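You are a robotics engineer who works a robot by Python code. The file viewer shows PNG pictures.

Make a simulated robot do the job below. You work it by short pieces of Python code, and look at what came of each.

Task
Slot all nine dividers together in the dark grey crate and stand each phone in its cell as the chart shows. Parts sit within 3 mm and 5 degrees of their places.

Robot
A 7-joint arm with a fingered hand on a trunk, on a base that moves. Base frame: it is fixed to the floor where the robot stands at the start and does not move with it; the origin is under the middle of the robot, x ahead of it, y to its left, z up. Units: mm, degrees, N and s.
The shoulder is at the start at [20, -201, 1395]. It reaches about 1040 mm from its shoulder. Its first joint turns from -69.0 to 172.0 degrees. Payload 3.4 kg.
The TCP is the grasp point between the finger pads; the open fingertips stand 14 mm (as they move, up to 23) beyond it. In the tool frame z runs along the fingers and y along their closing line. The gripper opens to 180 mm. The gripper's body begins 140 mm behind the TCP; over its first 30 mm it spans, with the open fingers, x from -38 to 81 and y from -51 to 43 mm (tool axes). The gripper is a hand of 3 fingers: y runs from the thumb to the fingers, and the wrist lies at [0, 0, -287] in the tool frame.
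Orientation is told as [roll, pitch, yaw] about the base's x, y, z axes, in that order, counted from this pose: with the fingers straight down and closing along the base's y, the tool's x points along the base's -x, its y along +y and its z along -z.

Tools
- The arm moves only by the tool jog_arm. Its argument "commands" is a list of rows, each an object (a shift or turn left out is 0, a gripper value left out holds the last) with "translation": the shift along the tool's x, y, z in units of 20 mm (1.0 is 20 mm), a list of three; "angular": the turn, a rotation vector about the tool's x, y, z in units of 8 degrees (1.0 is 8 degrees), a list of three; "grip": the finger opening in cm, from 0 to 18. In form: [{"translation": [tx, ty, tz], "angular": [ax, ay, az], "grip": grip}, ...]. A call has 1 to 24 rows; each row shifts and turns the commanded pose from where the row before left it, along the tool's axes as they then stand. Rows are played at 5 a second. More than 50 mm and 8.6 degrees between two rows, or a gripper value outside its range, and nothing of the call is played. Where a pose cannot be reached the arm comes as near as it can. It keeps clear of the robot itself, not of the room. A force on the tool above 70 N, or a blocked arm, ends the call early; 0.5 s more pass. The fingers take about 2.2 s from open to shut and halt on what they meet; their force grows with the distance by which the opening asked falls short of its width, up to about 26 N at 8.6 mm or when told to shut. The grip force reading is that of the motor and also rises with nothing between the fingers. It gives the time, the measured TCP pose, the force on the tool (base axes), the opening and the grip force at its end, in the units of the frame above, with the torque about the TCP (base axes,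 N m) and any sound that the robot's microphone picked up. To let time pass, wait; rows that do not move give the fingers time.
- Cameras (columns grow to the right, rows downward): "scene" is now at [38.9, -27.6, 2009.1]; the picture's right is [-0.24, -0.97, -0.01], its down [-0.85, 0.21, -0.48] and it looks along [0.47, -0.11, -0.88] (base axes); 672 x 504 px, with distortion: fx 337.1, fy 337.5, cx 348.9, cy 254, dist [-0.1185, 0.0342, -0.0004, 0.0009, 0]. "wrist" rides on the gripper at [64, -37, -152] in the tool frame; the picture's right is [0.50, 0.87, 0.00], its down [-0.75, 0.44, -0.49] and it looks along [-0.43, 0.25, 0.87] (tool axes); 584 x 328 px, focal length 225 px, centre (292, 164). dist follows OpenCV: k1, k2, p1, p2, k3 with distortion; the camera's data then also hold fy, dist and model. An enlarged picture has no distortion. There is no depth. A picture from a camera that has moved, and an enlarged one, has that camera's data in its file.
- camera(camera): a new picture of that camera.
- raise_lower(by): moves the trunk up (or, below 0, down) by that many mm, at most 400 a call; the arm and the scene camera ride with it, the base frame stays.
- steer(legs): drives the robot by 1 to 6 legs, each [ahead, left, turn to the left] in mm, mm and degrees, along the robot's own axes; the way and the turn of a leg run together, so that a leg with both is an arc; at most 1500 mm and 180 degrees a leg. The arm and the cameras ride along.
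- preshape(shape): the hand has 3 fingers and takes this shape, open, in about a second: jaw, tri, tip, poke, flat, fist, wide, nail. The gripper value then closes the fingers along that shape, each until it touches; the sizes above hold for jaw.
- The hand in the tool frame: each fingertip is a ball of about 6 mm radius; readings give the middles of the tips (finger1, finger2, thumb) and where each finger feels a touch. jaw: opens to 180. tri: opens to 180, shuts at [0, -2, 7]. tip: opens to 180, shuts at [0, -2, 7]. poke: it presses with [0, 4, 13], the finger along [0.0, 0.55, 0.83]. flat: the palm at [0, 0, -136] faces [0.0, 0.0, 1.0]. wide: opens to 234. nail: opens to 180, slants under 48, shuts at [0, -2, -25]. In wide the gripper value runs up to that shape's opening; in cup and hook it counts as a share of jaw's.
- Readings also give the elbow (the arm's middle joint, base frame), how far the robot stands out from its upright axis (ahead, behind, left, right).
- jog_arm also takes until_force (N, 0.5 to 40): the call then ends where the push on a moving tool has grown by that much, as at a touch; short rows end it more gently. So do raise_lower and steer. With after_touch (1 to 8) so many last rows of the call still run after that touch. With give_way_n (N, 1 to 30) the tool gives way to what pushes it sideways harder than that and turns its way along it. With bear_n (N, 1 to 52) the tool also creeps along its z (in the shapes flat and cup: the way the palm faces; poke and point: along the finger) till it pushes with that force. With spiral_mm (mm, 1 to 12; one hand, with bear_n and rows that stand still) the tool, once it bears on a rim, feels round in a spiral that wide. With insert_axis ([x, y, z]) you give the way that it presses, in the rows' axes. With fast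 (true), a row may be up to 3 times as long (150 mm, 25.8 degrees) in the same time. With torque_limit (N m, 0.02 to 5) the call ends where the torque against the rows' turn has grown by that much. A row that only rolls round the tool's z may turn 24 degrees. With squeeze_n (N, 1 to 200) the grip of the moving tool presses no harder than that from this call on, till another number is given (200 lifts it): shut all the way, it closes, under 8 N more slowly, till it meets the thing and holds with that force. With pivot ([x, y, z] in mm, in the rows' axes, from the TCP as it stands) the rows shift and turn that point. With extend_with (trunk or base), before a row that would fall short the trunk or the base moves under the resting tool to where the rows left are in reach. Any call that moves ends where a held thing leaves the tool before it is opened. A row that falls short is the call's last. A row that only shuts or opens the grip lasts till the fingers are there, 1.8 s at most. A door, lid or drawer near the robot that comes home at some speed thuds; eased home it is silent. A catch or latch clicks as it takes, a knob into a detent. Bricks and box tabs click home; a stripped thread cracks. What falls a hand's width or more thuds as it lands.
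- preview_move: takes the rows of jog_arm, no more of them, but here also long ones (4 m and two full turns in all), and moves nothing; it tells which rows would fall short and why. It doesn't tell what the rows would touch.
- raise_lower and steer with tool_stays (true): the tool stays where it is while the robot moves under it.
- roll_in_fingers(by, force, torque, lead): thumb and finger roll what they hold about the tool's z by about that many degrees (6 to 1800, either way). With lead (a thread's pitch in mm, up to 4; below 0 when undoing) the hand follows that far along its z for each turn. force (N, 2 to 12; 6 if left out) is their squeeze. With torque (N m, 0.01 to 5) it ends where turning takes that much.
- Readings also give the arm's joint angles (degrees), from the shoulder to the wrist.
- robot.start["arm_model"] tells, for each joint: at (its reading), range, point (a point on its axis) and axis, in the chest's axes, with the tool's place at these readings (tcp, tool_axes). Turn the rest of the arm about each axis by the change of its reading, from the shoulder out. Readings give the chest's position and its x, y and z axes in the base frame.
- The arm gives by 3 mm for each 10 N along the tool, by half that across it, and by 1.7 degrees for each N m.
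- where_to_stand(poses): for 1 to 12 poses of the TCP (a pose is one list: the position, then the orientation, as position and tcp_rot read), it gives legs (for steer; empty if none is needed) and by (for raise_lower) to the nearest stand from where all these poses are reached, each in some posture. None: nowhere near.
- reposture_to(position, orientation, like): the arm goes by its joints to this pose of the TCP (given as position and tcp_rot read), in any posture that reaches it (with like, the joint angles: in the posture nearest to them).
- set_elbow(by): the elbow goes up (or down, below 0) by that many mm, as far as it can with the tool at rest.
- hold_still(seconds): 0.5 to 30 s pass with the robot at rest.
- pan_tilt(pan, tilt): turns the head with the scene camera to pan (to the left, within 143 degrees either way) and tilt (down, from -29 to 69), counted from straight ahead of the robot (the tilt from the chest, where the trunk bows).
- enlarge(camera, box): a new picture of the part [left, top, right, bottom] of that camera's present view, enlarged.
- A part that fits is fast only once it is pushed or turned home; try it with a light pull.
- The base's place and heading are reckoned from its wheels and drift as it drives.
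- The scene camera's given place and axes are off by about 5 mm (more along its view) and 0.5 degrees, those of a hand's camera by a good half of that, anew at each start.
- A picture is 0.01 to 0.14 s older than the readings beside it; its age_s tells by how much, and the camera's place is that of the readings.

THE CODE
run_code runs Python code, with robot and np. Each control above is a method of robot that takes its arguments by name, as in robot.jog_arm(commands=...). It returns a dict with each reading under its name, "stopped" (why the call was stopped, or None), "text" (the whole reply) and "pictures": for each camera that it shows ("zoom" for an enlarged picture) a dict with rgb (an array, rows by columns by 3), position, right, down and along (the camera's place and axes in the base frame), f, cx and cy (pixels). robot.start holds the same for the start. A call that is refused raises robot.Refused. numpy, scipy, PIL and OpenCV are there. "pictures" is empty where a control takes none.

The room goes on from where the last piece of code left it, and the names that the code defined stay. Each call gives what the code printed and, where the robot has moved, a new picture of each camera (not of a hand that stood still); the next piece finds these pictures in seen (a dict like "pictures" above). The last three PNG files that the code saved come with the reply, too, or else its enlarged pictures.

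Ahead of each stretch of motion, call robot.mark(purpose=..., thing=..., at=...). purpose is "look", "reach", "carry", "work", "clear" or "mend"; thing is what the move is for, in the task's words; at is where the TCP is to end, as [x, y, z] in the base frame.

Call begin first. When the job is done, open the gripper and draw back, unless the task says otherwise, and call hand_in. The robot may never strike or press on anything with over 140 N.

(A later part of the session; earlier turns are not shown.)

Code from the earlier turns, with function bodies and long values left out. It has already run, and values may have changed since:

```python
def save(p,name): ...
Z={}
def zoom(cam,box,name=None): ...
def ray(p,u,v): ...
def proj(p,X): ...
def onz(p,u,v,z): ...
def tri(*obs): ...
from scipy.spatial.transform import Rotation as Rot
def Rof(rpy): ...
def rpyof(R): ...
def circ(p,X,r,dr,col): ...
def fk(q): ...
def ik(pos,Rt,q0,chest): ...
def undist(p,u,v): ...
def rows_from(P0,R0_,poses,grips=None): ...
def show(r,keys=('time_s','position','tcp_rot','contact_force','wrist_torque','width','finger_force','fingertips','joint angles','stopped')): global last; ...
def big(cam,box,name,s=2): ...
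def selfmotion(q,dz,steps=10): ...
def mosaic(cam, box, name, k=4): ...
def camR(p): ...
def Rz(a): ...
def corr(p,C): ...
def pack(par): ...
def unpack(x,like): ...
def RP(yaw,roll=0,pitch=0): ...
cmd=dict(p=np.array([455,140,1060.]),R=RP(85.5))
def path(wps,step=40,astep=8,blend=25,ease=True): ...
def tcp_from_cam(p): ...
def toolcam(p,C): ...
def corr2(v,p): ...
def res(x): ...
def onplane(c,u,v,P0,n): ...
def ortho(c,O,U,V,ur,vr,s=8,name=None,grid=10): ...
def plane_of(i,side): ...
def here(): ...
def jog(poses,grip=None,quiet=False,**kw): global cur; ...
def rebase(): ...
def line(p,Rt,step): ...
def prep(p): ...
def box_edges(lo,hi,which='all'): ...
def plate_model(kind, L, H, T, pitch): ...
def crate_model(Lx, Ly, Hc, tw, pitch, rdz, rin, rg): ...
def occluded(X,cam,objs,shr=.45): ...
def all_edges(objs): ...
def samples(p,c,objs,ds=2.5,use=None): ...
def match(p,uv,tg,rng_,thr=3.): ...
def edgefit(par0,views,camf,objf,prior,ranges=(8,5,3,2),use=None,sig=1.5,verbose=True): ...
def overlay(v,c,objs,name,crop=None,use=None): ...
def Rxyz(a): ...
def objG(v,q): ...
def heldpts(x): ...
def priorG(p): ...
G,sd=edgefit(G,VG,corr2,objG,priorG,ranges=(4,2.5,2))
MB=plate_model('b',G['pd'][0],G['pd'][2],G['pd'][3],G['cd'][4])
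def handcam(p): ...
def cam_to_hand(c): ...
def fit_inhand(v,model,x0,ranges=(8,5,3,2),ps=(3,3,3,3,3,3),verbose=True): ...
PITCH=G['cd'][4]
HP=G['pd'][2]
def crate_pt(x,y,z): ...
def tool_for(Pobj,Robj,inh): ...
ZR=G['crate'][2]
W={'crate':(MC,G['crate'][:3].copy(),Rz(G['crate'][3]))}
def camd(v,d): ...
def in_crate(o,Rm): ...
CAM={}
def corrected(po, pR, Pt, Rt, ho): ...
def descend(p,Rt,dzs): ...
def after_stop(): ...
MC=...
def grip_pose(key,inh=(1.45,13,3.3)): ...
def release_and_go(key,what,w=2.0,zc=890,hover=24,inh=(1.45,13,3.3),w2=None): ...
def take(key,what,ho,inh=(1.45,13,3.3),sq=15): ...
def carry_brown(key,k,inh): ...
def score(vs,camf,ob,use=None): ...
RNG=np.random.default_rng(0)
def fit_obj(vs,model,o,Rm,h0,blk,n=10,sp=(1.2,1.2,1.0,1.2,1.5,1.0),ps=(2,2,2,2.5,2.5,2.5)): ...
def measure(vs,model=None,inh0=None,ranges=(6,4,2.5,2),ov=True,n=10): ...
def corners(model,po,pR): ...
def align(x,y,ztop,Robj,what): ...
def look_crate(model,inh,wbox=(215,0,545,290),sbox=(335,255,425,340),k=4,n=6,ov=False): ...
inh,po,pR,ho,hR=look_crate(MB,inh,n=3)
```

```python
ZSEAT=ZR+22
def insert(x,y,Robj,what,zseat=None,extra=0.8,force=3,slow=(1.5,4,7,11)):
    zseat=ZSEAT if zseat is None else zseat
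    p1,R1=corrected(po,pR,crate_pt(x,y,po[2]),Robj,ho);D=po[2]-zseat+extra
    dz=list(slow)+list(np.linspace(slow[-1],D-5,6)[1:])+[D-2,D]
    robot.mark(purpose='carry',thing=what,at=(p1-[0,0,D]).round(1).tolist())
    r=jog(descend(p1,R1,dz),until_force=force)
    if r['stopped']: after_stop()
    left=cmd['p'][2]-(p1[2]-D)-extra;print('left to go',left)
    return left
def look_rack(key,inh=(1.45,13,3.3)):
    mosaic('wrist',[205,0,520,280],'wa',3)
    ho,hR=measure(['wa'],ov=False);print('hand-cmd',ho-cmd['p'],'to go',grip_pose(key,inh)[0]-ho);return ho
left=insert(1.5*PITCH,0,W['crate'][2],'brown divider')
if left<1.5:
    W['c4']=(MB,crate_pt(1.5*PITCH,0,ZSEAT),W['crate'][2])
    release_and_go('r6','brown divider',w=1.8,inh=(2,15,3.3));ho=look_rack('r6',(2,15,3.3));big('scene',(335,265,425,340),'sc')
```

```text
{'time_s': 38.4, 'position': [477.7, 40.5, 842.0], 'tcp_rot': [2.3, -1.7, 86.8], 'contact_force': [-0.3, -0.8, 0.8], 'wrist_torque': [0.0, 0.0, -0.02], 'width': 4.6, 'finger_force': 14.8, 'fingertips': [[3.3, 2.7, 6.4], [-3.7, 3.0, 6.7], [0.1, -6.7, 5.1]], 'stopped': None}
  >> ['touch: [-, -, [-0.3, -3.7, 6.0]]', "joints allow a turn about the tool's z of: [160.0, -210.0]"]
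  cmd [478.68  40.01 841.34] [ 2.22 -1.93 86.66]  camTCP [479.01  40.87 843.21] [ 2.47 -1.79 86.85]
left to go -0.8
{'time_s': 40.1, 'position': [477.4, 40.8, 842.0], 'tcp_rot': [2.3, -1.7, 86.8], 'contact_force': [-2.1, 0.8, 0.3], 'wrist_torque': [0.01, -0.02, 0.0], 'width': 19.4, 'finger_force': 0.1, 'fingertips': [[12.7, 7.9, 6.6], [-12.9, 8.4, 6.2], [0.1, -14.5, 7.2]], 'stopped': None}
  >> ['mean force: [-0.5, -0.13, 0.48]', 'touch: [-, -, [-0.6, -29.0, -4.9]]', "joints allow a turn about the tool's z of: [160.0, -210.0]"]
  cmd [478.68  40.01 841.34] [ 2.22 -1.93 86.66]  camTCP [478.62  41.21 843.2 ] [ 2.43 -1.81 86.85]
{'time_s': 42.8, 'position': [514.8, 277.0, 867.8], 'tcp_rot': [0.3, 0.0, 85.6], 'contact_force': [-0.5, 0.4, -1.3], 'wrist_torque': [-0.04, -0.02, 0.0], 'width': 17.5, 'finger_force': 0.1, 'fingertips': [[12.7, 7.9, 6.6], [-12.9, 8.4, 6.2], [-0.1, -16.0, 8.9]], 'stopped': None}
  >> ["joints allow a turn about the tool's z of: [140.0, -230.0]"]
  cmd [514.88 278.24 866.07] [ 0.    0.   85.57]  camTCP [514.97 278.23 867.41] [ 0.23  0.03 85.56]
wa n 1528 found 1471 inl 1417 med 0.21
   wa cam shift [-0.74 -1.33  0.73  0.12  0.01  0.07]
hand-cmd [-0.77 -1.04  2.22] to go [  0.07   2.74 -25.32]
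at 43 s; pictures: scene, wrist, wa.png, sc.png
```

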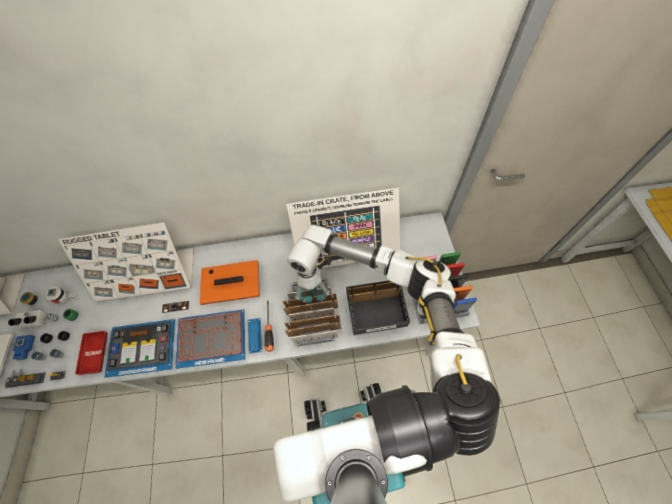

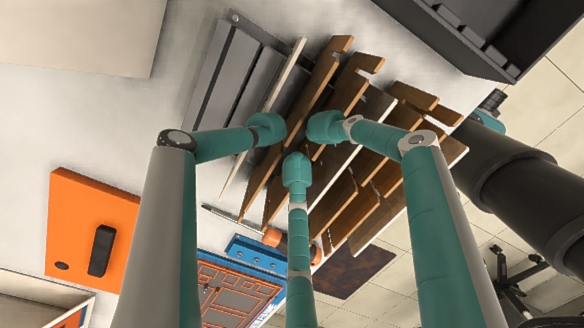

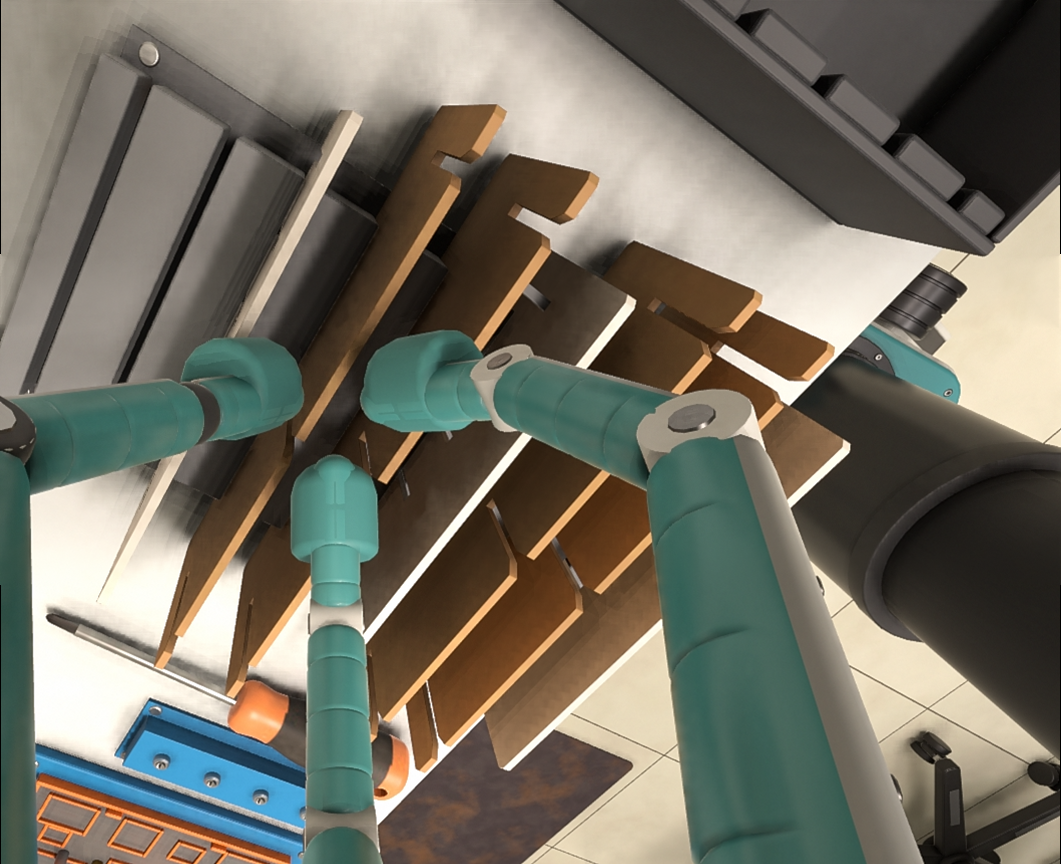

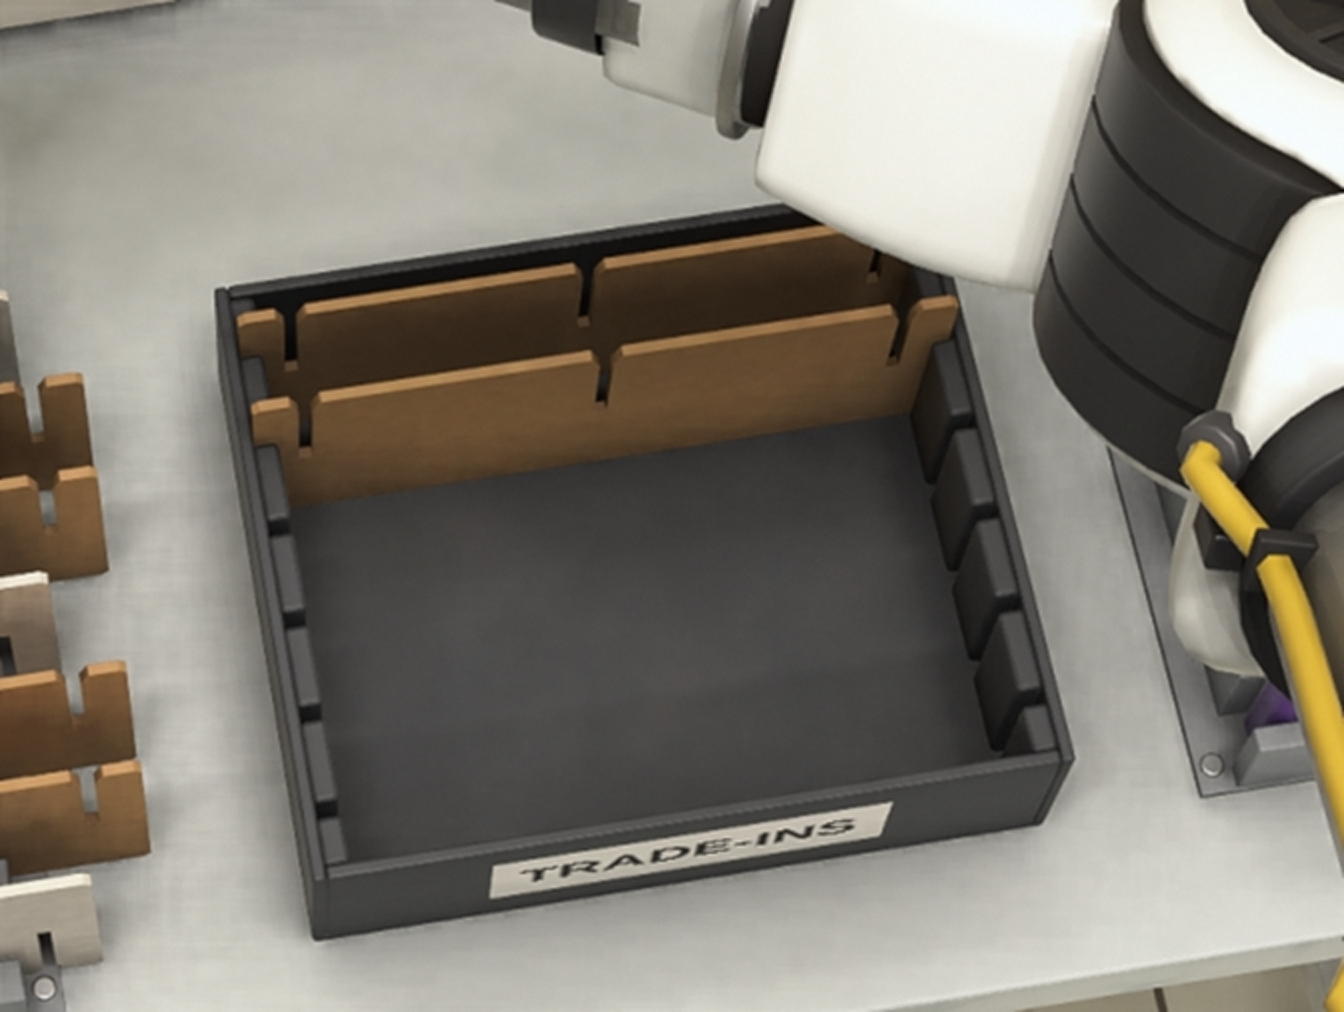

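```python
if take('r6','brown divider',ho,inh=(3.0,15,2.8)):
    inh=np.array([2.0,15,3.3,-1.9,-1.4,-0.4])
    carry_brown('r6',3,inh)
    inh,po,pR,ho,hR=look_crate(MB,inh,n=8,ov=True)
```

```text
{'time_s': 44.5, 'position': [513.2, 280.4, 842.3], 'tcp_rot': [0.3, -0.2, 85.6], 'contact_force': [-0.5, -0.3, 0.5], 'wrist_torque': [0.01, 0.0, 0.02], 'width': 17.5, 'finger_force': 0.1, 'fingertips': [[12.7, 7.9, 6.6], [-12.9, 8.4, 6.2], [-0.1, -16.0, 8.9]], 'stopped': None}
  >> ["joints allow a turn about the tool's z of: [140.0, -230.0]"]
  cmd [513.95 281.06 841.25] [ 0.    0.   85.57]  camTCP [513.77 281.31 841.66] [ 0.26  0.   85.75]
{'time_s': 45.8, 'position': [513.5, 280.4, 842.2], 'tcp_rot': [0.3, -0.1, 85.6], 'contact_force': [1.1, 0.9, -0.5], 'wrist_torque': [-0.01, -0.03, -0.01], 'width': 2.7, 'finger_force': 14.4, 'fingertips': [[3.9, 3.7, 6.9], [-3.9, 4.0, 6.3], [-0.2, -6.4, 6.0]], 'stopped': None}
  >> ['mean force: [0.37, -0.08, 0.19]', 'touch: [[1.3, 2.1, 5.7], [-1.9, 2.0, 6.2], [-0.1, -3.1, 7.4]]', "joints allow a turn about the tool's z of: [140.0, -230.0]"]
  cmd [513.95 281.06 841.25] [ 0.    0.   85.57]  camTCP [513.96 281.2  841.54] [ 0.23  0.01 85.73]
{'time_s': 49.5, 'position': [452.0, 39.3, 910.2], 'tcp_rot': [1.7, -2.0, 86.1], 'contact_force': [0.7, -0.3, 0.1], 'wrist_torque': [0.0, 0.02, 0.01], 'width': 2.6, 'finger_force': 15.1, 'fingertips': [[3.9, 3.7, 6.9], [-3.9, 4.0, 6.3], [0.0, -5.9, 6.5]], 'stopped': None}
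  >> ['touch: [-, -, [0.0, -3.5, 5.8]]', "joints allow a turn about the tool's z of: [130.0, -220.0]"]
  cmd [451.12  39.04 908.59] [ 1.39 -1.91 85.98]  camTCP [451.37  39.25 910.07] [ 1.66 -2.   86.04]
wb n 1929 found 1873 inl 1620 med 0.3
   wb cam shift [ 0.65  0.95  0.16 -0.04 -0.02  0.01]
sb n 1504 found 1292 inl 1125 med 0.32
   sb cam shift [ 0.25 -0.47  0.84  0.03  0.01  0.01]
     274 [(0.89, 260), (0.75, 271)] [ 0.96 14.55  3.75 -1.61 -0.99 -0.1 ]
     273 [(0.89, 260), (0.74, 271)] [ 0.96 14.55  3.74 -1.61 -0.99 -0.1 ]
     273 [(0.89, 260), (0.74, 271)] [ 0.96 14.54  3.74 -1.61 -0.99 -0.1 ]
hand-cmd [0.94 1.04 1.58] object in crate frame [13.18 -1.38 88.07] [0.35 0.66 0.4 ]
bottom corner [ 12.95 -99.81   8.45]
bottom corner [11.58 98.    9.66]
at 50 s; pictures: scene, wrist, sb.png, ov0.png, ov1.png
```

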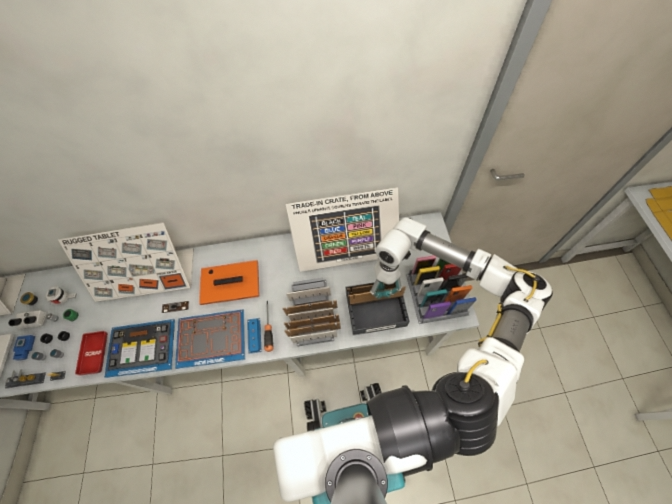

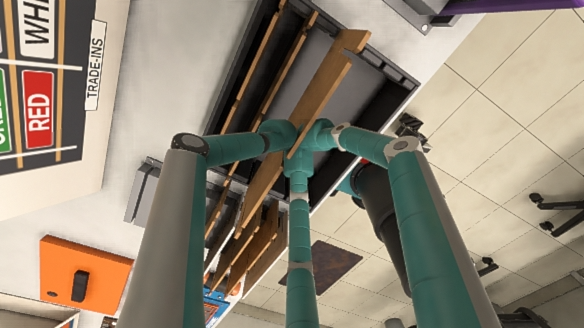

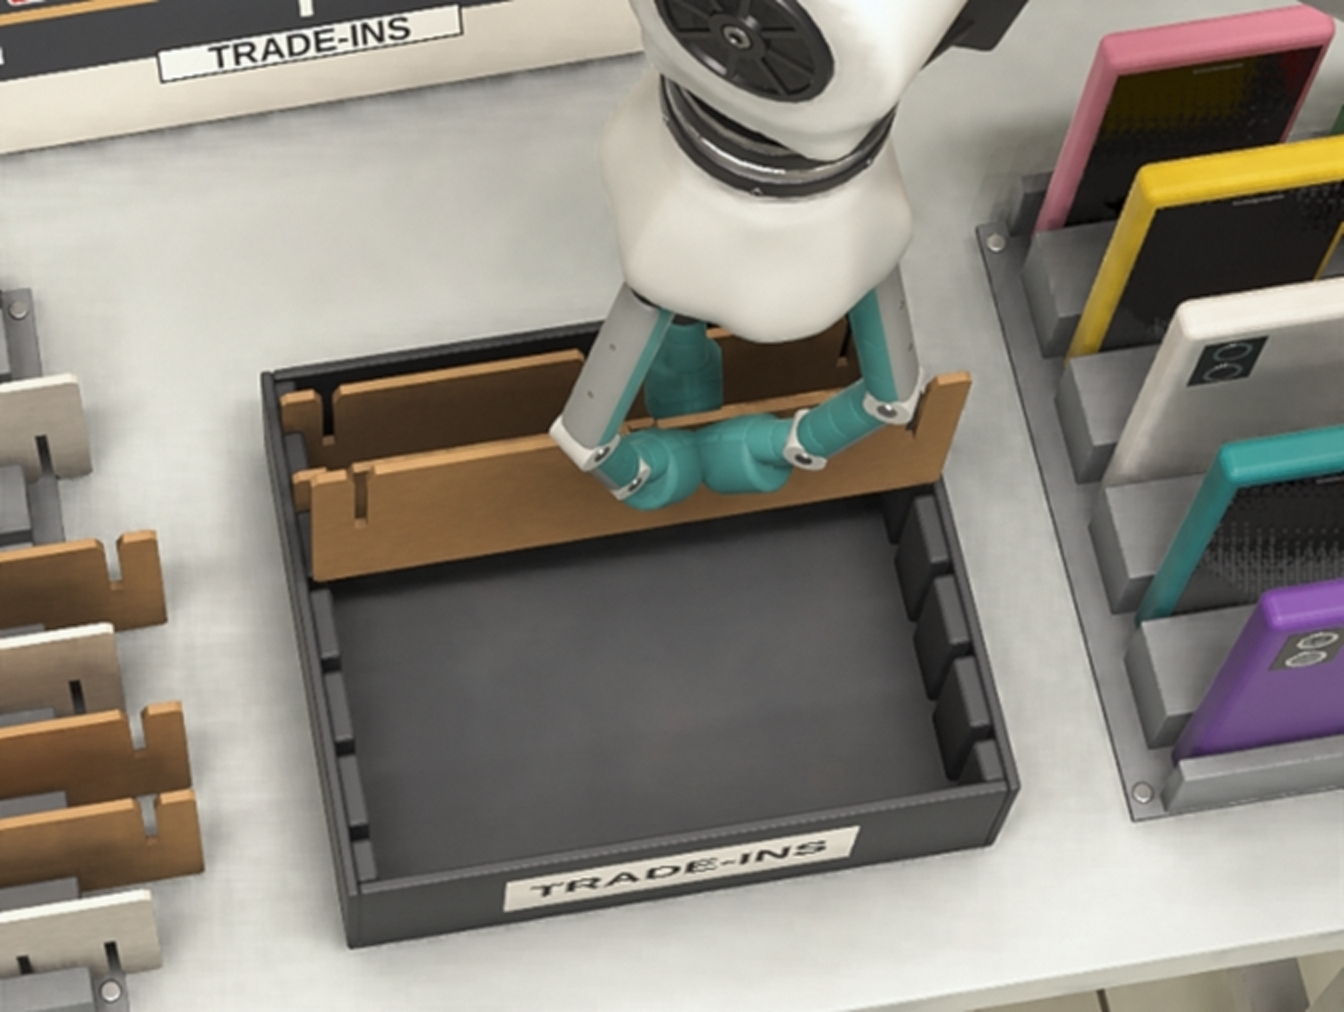

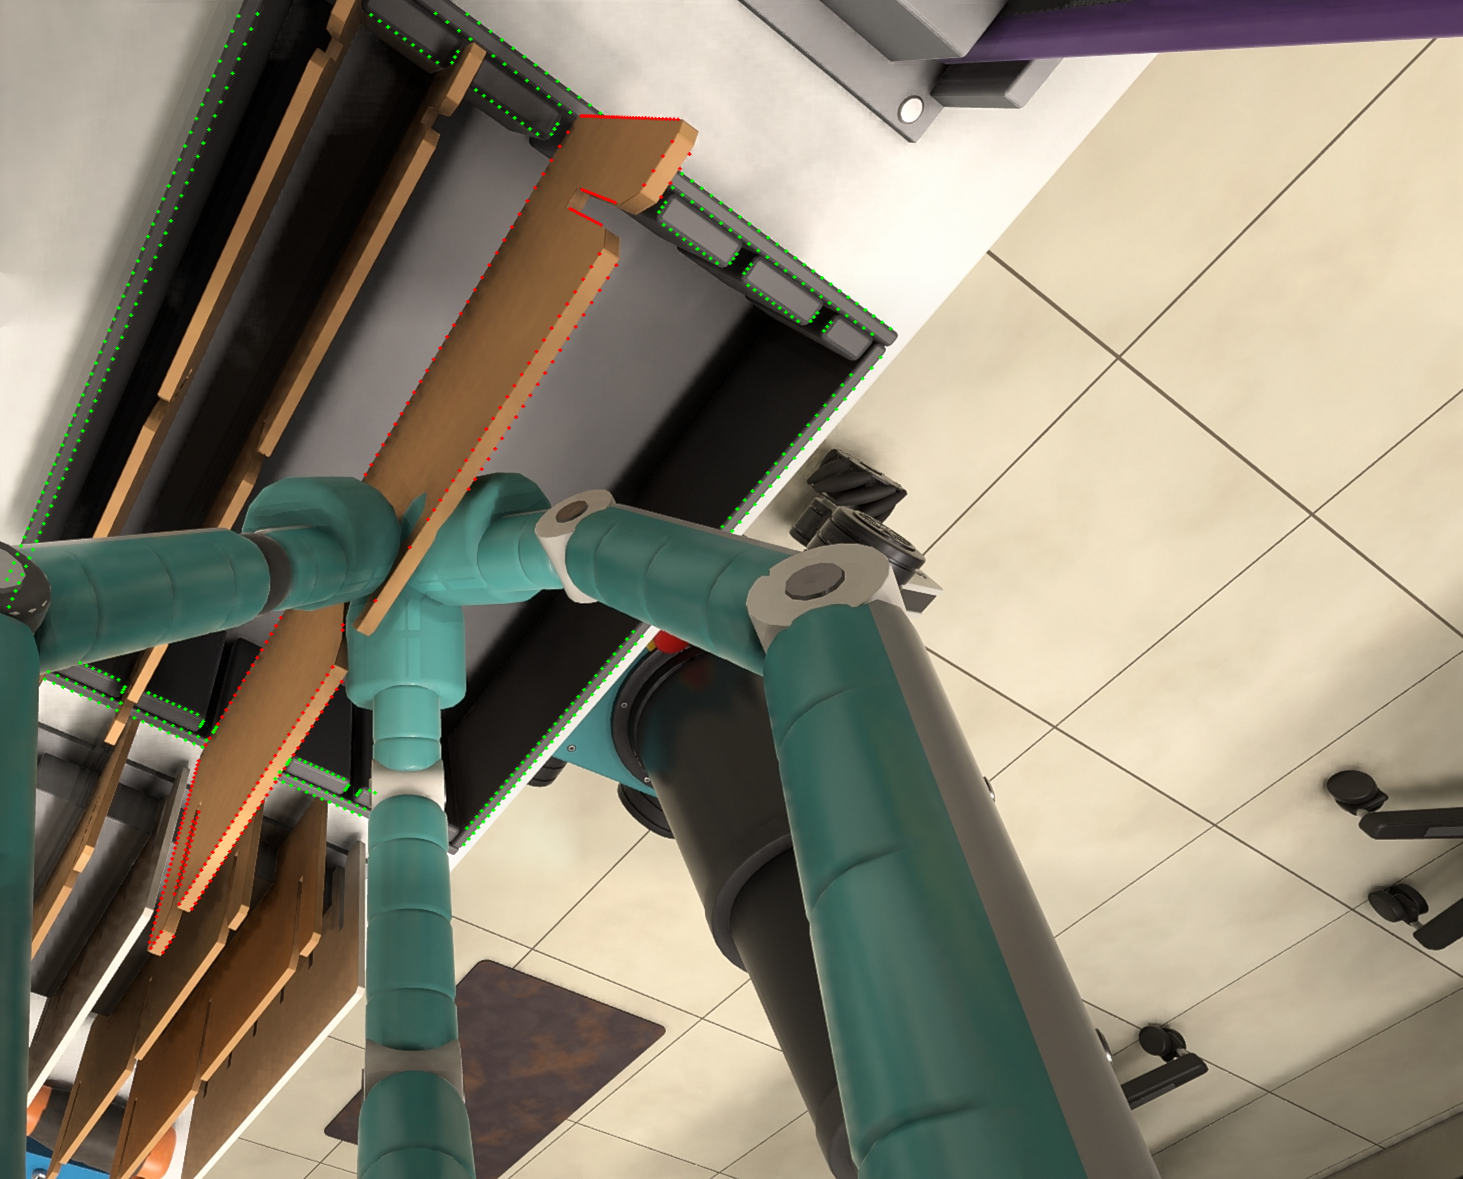

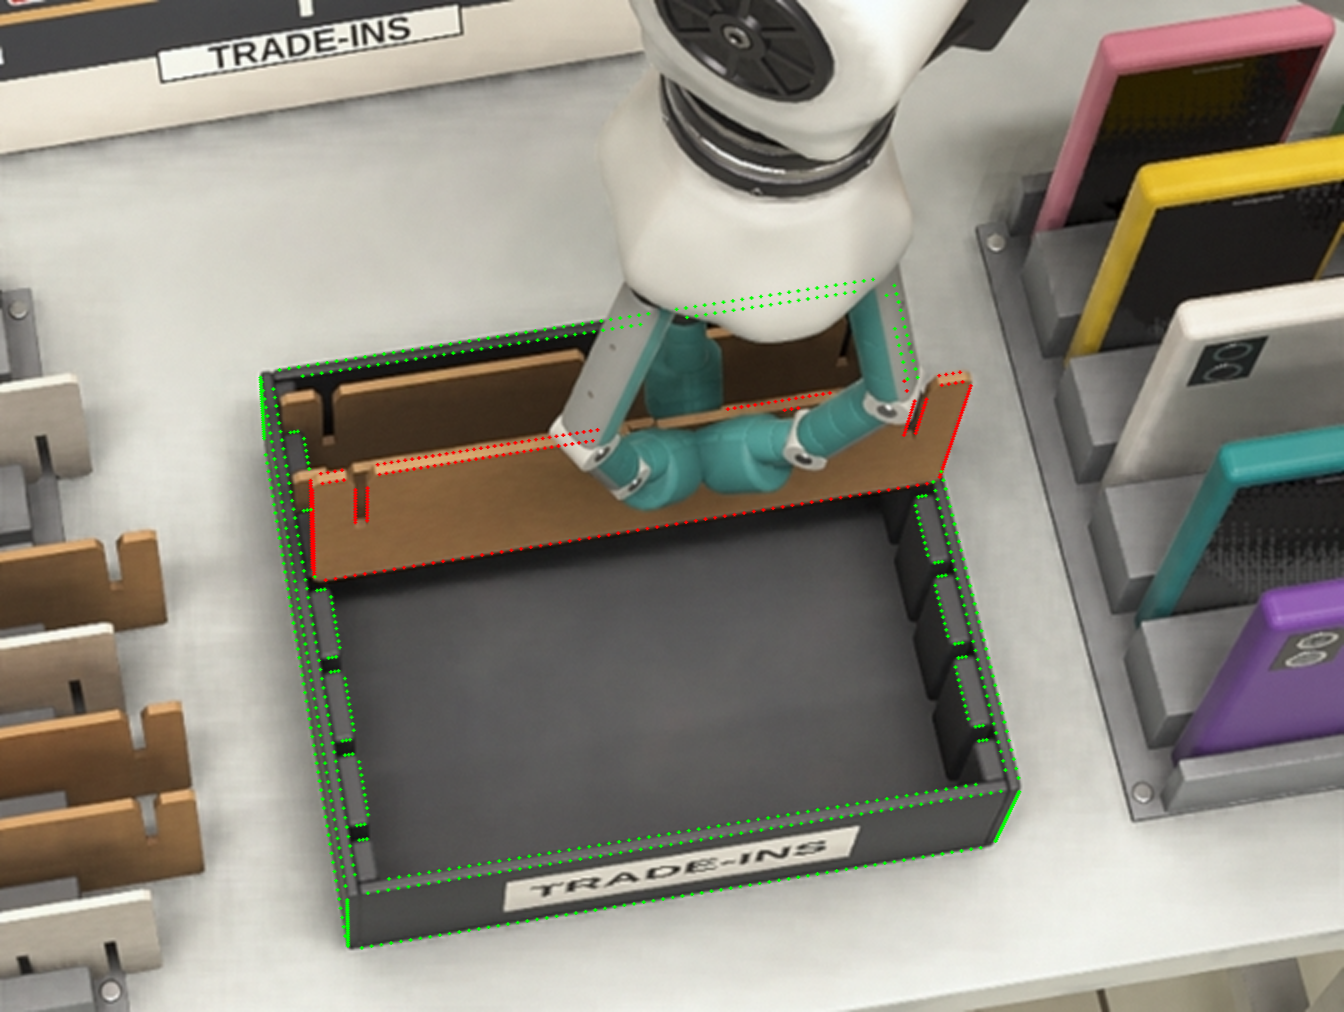

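```python
GI=(2.3,15,3.0)
left=insert(0.5*PITCH,0,W['crate'][2],'brown divider',slow=(2,4,6,9,13))
if left<1.5:
    W['c3']=(MB,crate_pt(0.5*PITCH,0,ZSEAT),W['crate'][2])
    release_and_go('r5','brown divider',w=1.5,inh=GI);ho=look_rack('r5',GI);big('scene',(335,265,425,340),'sc')
```

```text
{'time_s': 51.5, 'position': [451.9, 39.6, 894.4], 'tcp_rot': [0.7, -1.4, 85.6], 'contact_force': [0.9, -0.5, -0.6], 'wrist_torque': [-0.01, -0.03, 0.01], 'width': 2.6, 'finger_force': 14.8, 'fingertips': [[3.9, 3.7, 6.9], [-3.9, 4.0, 6.3], [0.0, -5.9, 6.5]], 'stopped': "stopped in row 7: the force on the tool changed by as much as was asked; the commanded pose now lies on the row's line, as far along as the tool got"}
  >> ['touch: [-, -, [-0.8, -2.8, 7.1]]', "joints allow a turn about the tool's z of: [130.0, -220.0]", "stopped in row 7: the force on the tool changed by as much as was asked; the commanded pose now lies on the row's line, as far along as the tool got"]
  cmd [451.4   40.39 841.8 ] [ 0.73 -1.56 85.6 ]  camTCP [452.4   40.16 895.08] [ 0.68 -1.33 85.66]
left to go 52.14663706154336
at 52 s; pictures: scene, wrist
```

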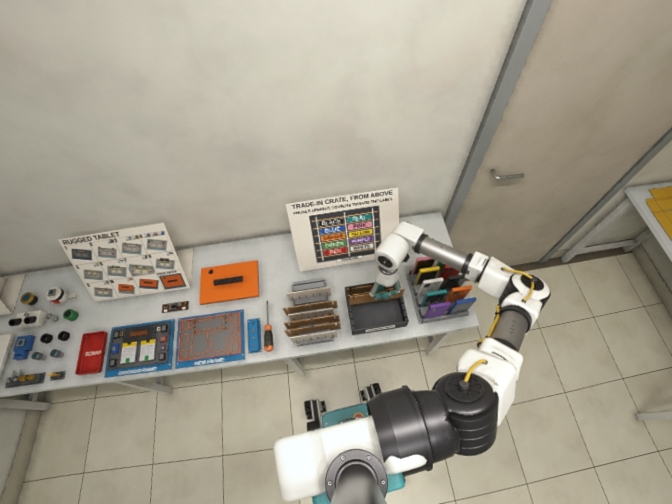

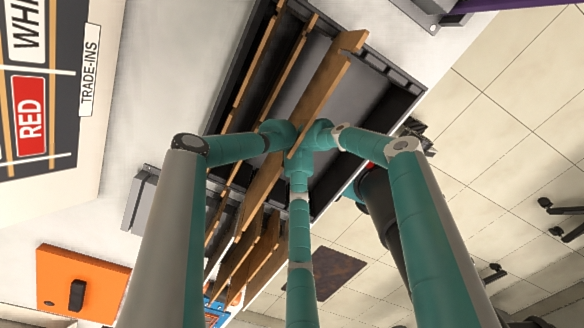

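```python
inh,po,pR,ho,hR=look_crate(MB,inh,n=6,ov=True)
```

```text
wb n 1752 found 1649 inl 1257 med 0.52
   wb cam shift [-0.84 -1.91  0.74  0.09 -0.05 -0.17]
sb n 1636 found 1145 inl 975 med 0.45
   sb cam shift [-0.21 -0.17 -0.59  0.04 -0.03 -0.06]
     172 [(0.87, 258), (0.39, 271)] [ 0.75 14.04  4.12  0.8  -1.07  0.15]
     172 [(0.88, 258), (0.39, 271)] [ 0.75 14.04  4.12  0.8  -1.07  0.15]
     172 [(0.87, 258), (0.39, 271)] [ 0.75 14.04  4.12  0.8  -1.07  0.14]
hand-cmd [ 0.5  -1.78  1.16] object in crate frame [13.01 -3.35 74.04] [ 2.23 -0.43  0.05]
bottom corner [ 13.71 -99.1   -8.77]
bottom corner [13.48 98.57 -1.06]
at 52 s; pictures: sb.png, ov0.png, ov1.png
```

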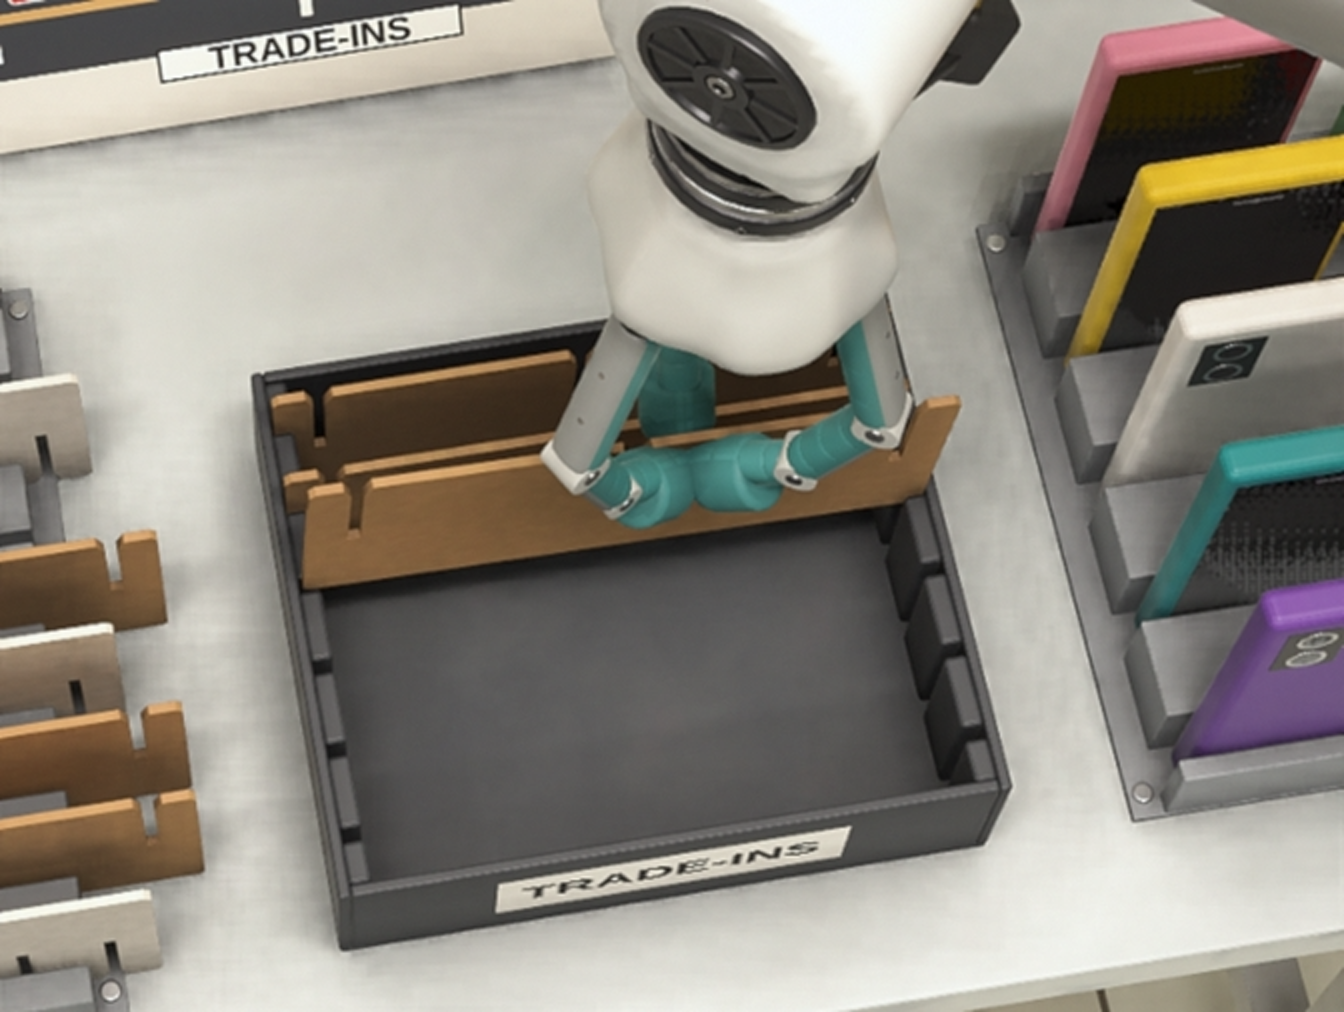

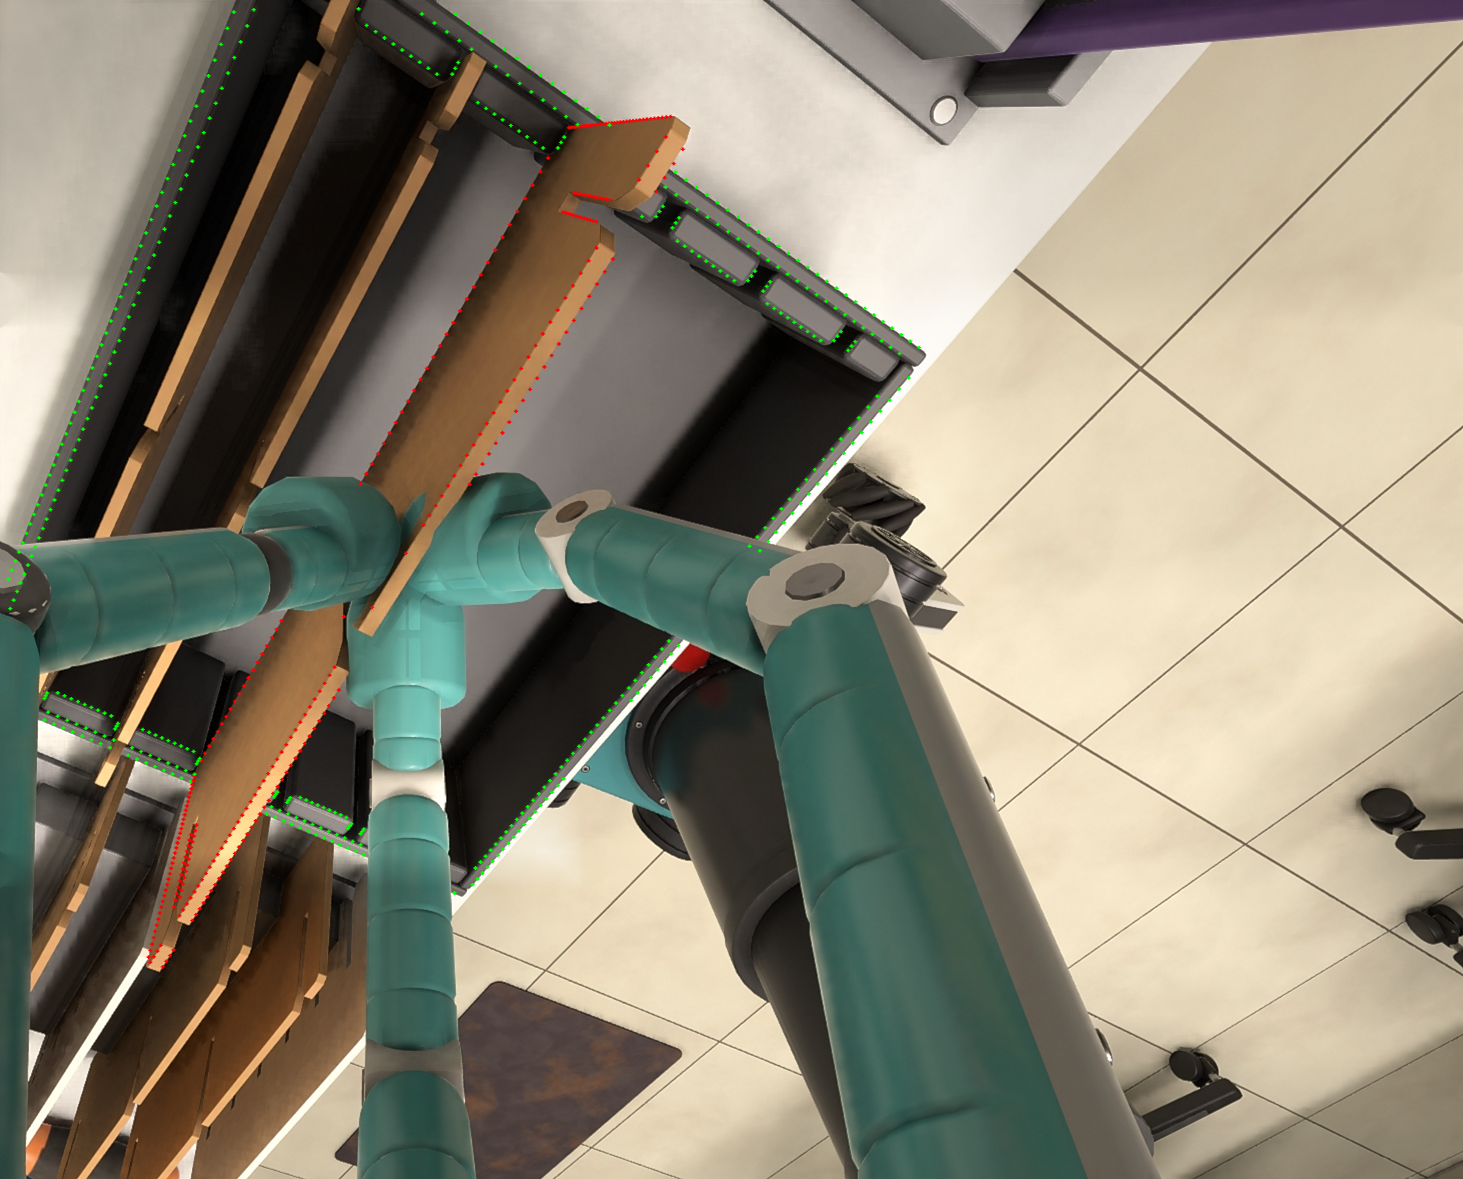

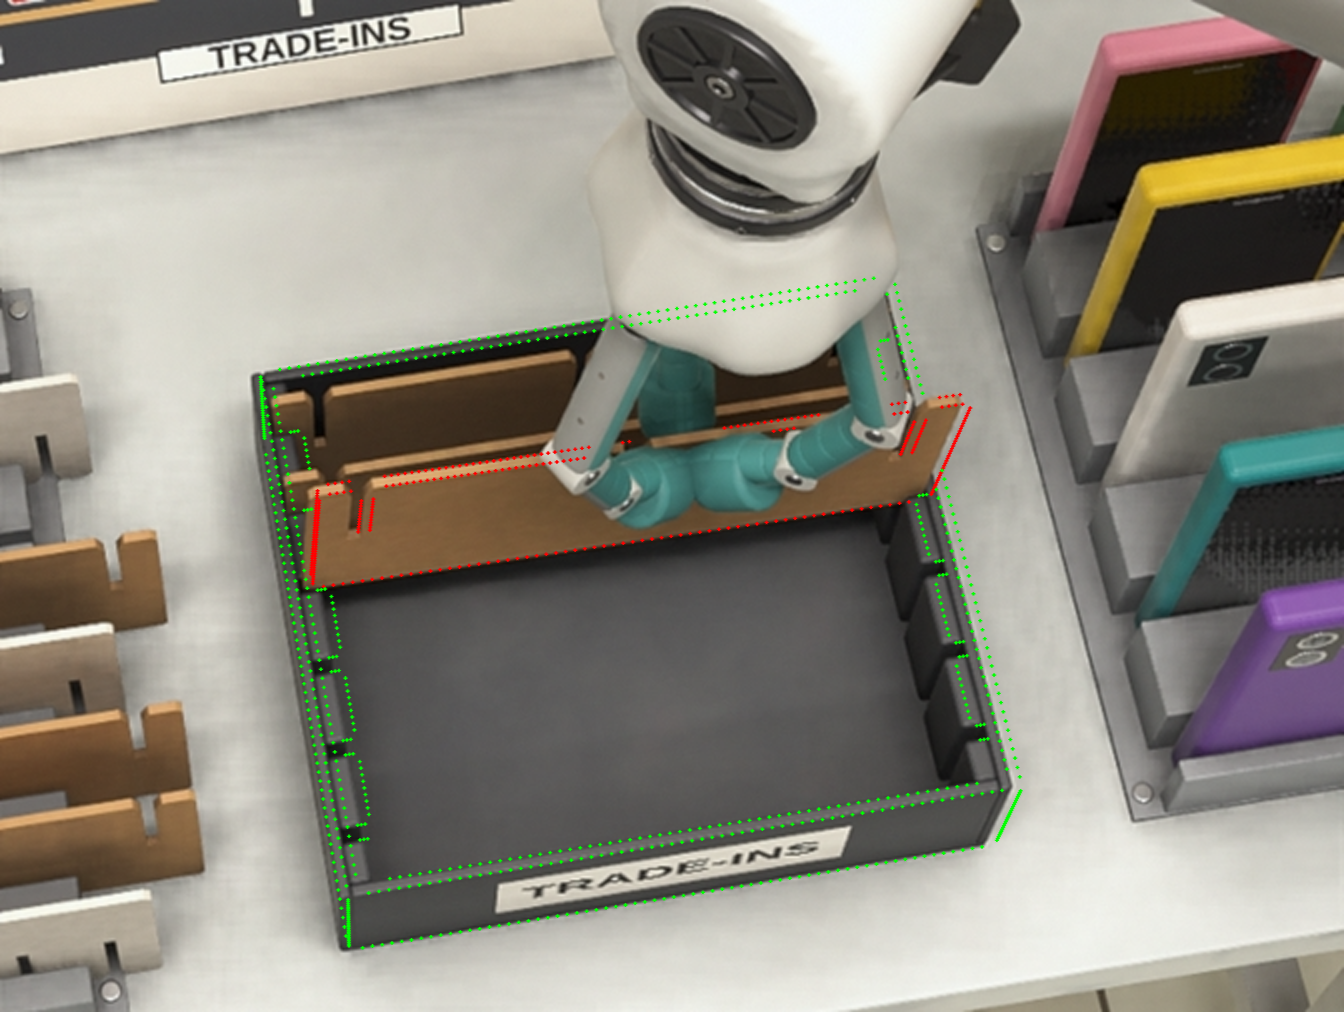

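```python
CR=np.array([G['crate'][0],G['crate'][1],G['crate'][3]])   # crate x,y,yaw
INC={}   # things in the crate: key -> (model, pose6 in crate frame)
for k in(5,4,3):
    if 'c%d'%k in W: W.pop('c%d'%k);INC['c%d'%k]=(MB,np.array([(k-2.5)*PITCH,0,22,0,0,0.]))
W.pop('crate')
def crate_objs(cr,inc=None):
    o=np.array([cr[0],cr[1],ZR]);Rc=Rz(cr[2])
    return [(MC,o,Rc)]+[(m,o+Rc@p[:3],Rc@Rxyz(p[3:])) for m,p in (inc or INC).values()]
def RCr(): return Rz(CR[2])
def crate_pt(x,y,z): return np.r_[CR[:2],0]+RCr()@[x,y,0]+[0,0,z]
def in_crate(o,Rm): return RCr().T@(o-np.r_[CR[:2],ZR]),Rot.from_matrix(RCr().T@Rm).as_euler('xyz',degrees=True)
def nb(ob): return [(([],m[1]),a,b) for m,a,b in ob]
def locate(vs,blk=[],ranges=(10,6,4,2.5,2),verbose=True):
    global CR
    cr0=CR.copy();stat=list(W.values());_c={}
    def of(v,q):
        key=q['cr'].tobytes()
        if key not in _c:
            if len(_c)>3:_c.clear()
            co=crate_objs(q['cr']);_c[key]=co[:1]+nb(co[1:])+stat+blk
        return _c[key]
    p0=dict(cr=cr0,d=np.zeros((len(vs),6)))
    sg=np.array([[1,1,1,.1,.1,.1] if Z[v]['cam']=='wrist' else [.7,.7,.7,.03,.03,.03] for v in vs])
    p,sd=edgefit(p0,vs,lambda v,q:camd(v,q['d'][vs.index(v)]),of,lambda q:np.r_[(q['cr']-cr0)/[3,3,1],(q['d']/sg).ravel()],ranges=ranges,verbose=verbose)
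    CR=p['cr']
    for i,v in enumerate(vs):CAM[v]=camd(v,p['d'][i])
    print('crate',CR,'moved',CR-cr0,'cam shifts',p['d'].round(2).tolist())
def measure(vs,model=None,inh0=None,ov=True,n=10,**kw):
    wv=vs[0];blk=[]
    if model is not None:
        h=np.array(inh0,float);o,Rm=cam_to_hand(camd(wv,np.zeros(6)));lo,hi=model[1][0]
        blk=[(([],[(np.array(lo)-1.5,np.array(hi)+1.5)]),o+Rm@h[:3],Rm@Rxyz(h[3:]))]
    locate(vs,blk)
    stat=crate_objs(CR)+list(W.values())
    o,Rm=cam_to_hand(CAM[wv]) if Z[wv]['cam']=='wrist' else (None,None)
    if model is None:
        if ov:
            for i,v in enumerate(vs):overlay(v,CAM[v],stat,'ov%d'%i)
        return o,Rm
    h2=fit_obj(vs,model,o,Rm,h,nb(stat),n=n,**kw)
    po,pR=o+Rm@h2[:3],Rm@Rxyz(h2[3:])
    print('hand-cmd',o-cmd['p'],'object in crate frame',*in_crate(po,pR))
    if ov:
        for i,v in enumerate(vs):overlay(v,CAM[v],[(model,po,pR)]+stat,'ov%d'%i,use=[0,1])
    return h2,po,pR,o,Rm
def fit_inside(vs,keys=None,blk=[],n=3):
    o=np.r_[CR[:2],ZR];Rc=RCr()
    for k in (keys or list(INC)):
        others=nb(crate_objs(CR,{a:b for a,b in INC.items() if a!=k} or {'x':(([],[]),np.zeros(6))})+list(W.values()))+blk
        m,p=INC[k];h=fit_obj(vs,m,o,Rc,p,others,n=n,sp=(.7,.7,.5,.2,.5,.2),ps=(1.5,1.5,1.5,.5,1,.5));INC[k]=(m,h)
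CR=CR+[0,2.5,0]
inh,po,pR,ho,hR=measure(['wb','sb'],MB,inh,n=6);corners(MB,po,pR)
fit_inside(['wb','sb'],blk=nb([(MB,po,pR)]),n=2)
```

```text
wb n 1316 found 1294 inl 1214 med 0.21
sb n 1299 found 1171 inl 1067 med 0.29
crate [441.55  59.66  -4.23] moved [0.47 0.39 0.2 ] cam shifts [[0.1, 0.82, 0.1, 0.09, 0.08, -0.07], [0.19, -0.08, 0.25, 0.01, -0.0, 0.01]]
     282 [(0.89, 262), (0.77, 271)] [ 0.91 14.26  4.73  0.77 -1.01  0.21]
     281 [(0.89, 262), (0.77, 271)] [ 0.92 14.26  4.73  0.77 -1.01  0.21]
     281 [(0.89, 262), (0.77, 271)] [ 0.92 14.26  4.73  0.77 -1.01  0.21]
hand-cmd [0.97 0.86 0.59] object in crate frame [13.17 -3.43 74.08] [ 2.19 -0.25  0.02]
bottom corner [ 13.57 -99.24  -8.67]
bottom corner [13.46 98.43 -1.1 ]
     159 [(0.9, 195), (0.5, 213)] [66.55  0.27 22.37  0.01 -0.04 -0.05]
     88 [(0.64, 180), (0.43, 210)] [70.18  0.14 14.43 -0.28  2.37  0.02]
     216 [(0.85, 262), (0.8, 142)] [40.18  0.56 22.36 -0.01  0.18  0.  ]
     216 [(0.85, 262), (0.8, 142)] [40.18  0.56 22.36 -0.01  0.18  0.  ]
at 52 s; pictures: ov0.png, ov1.png
```

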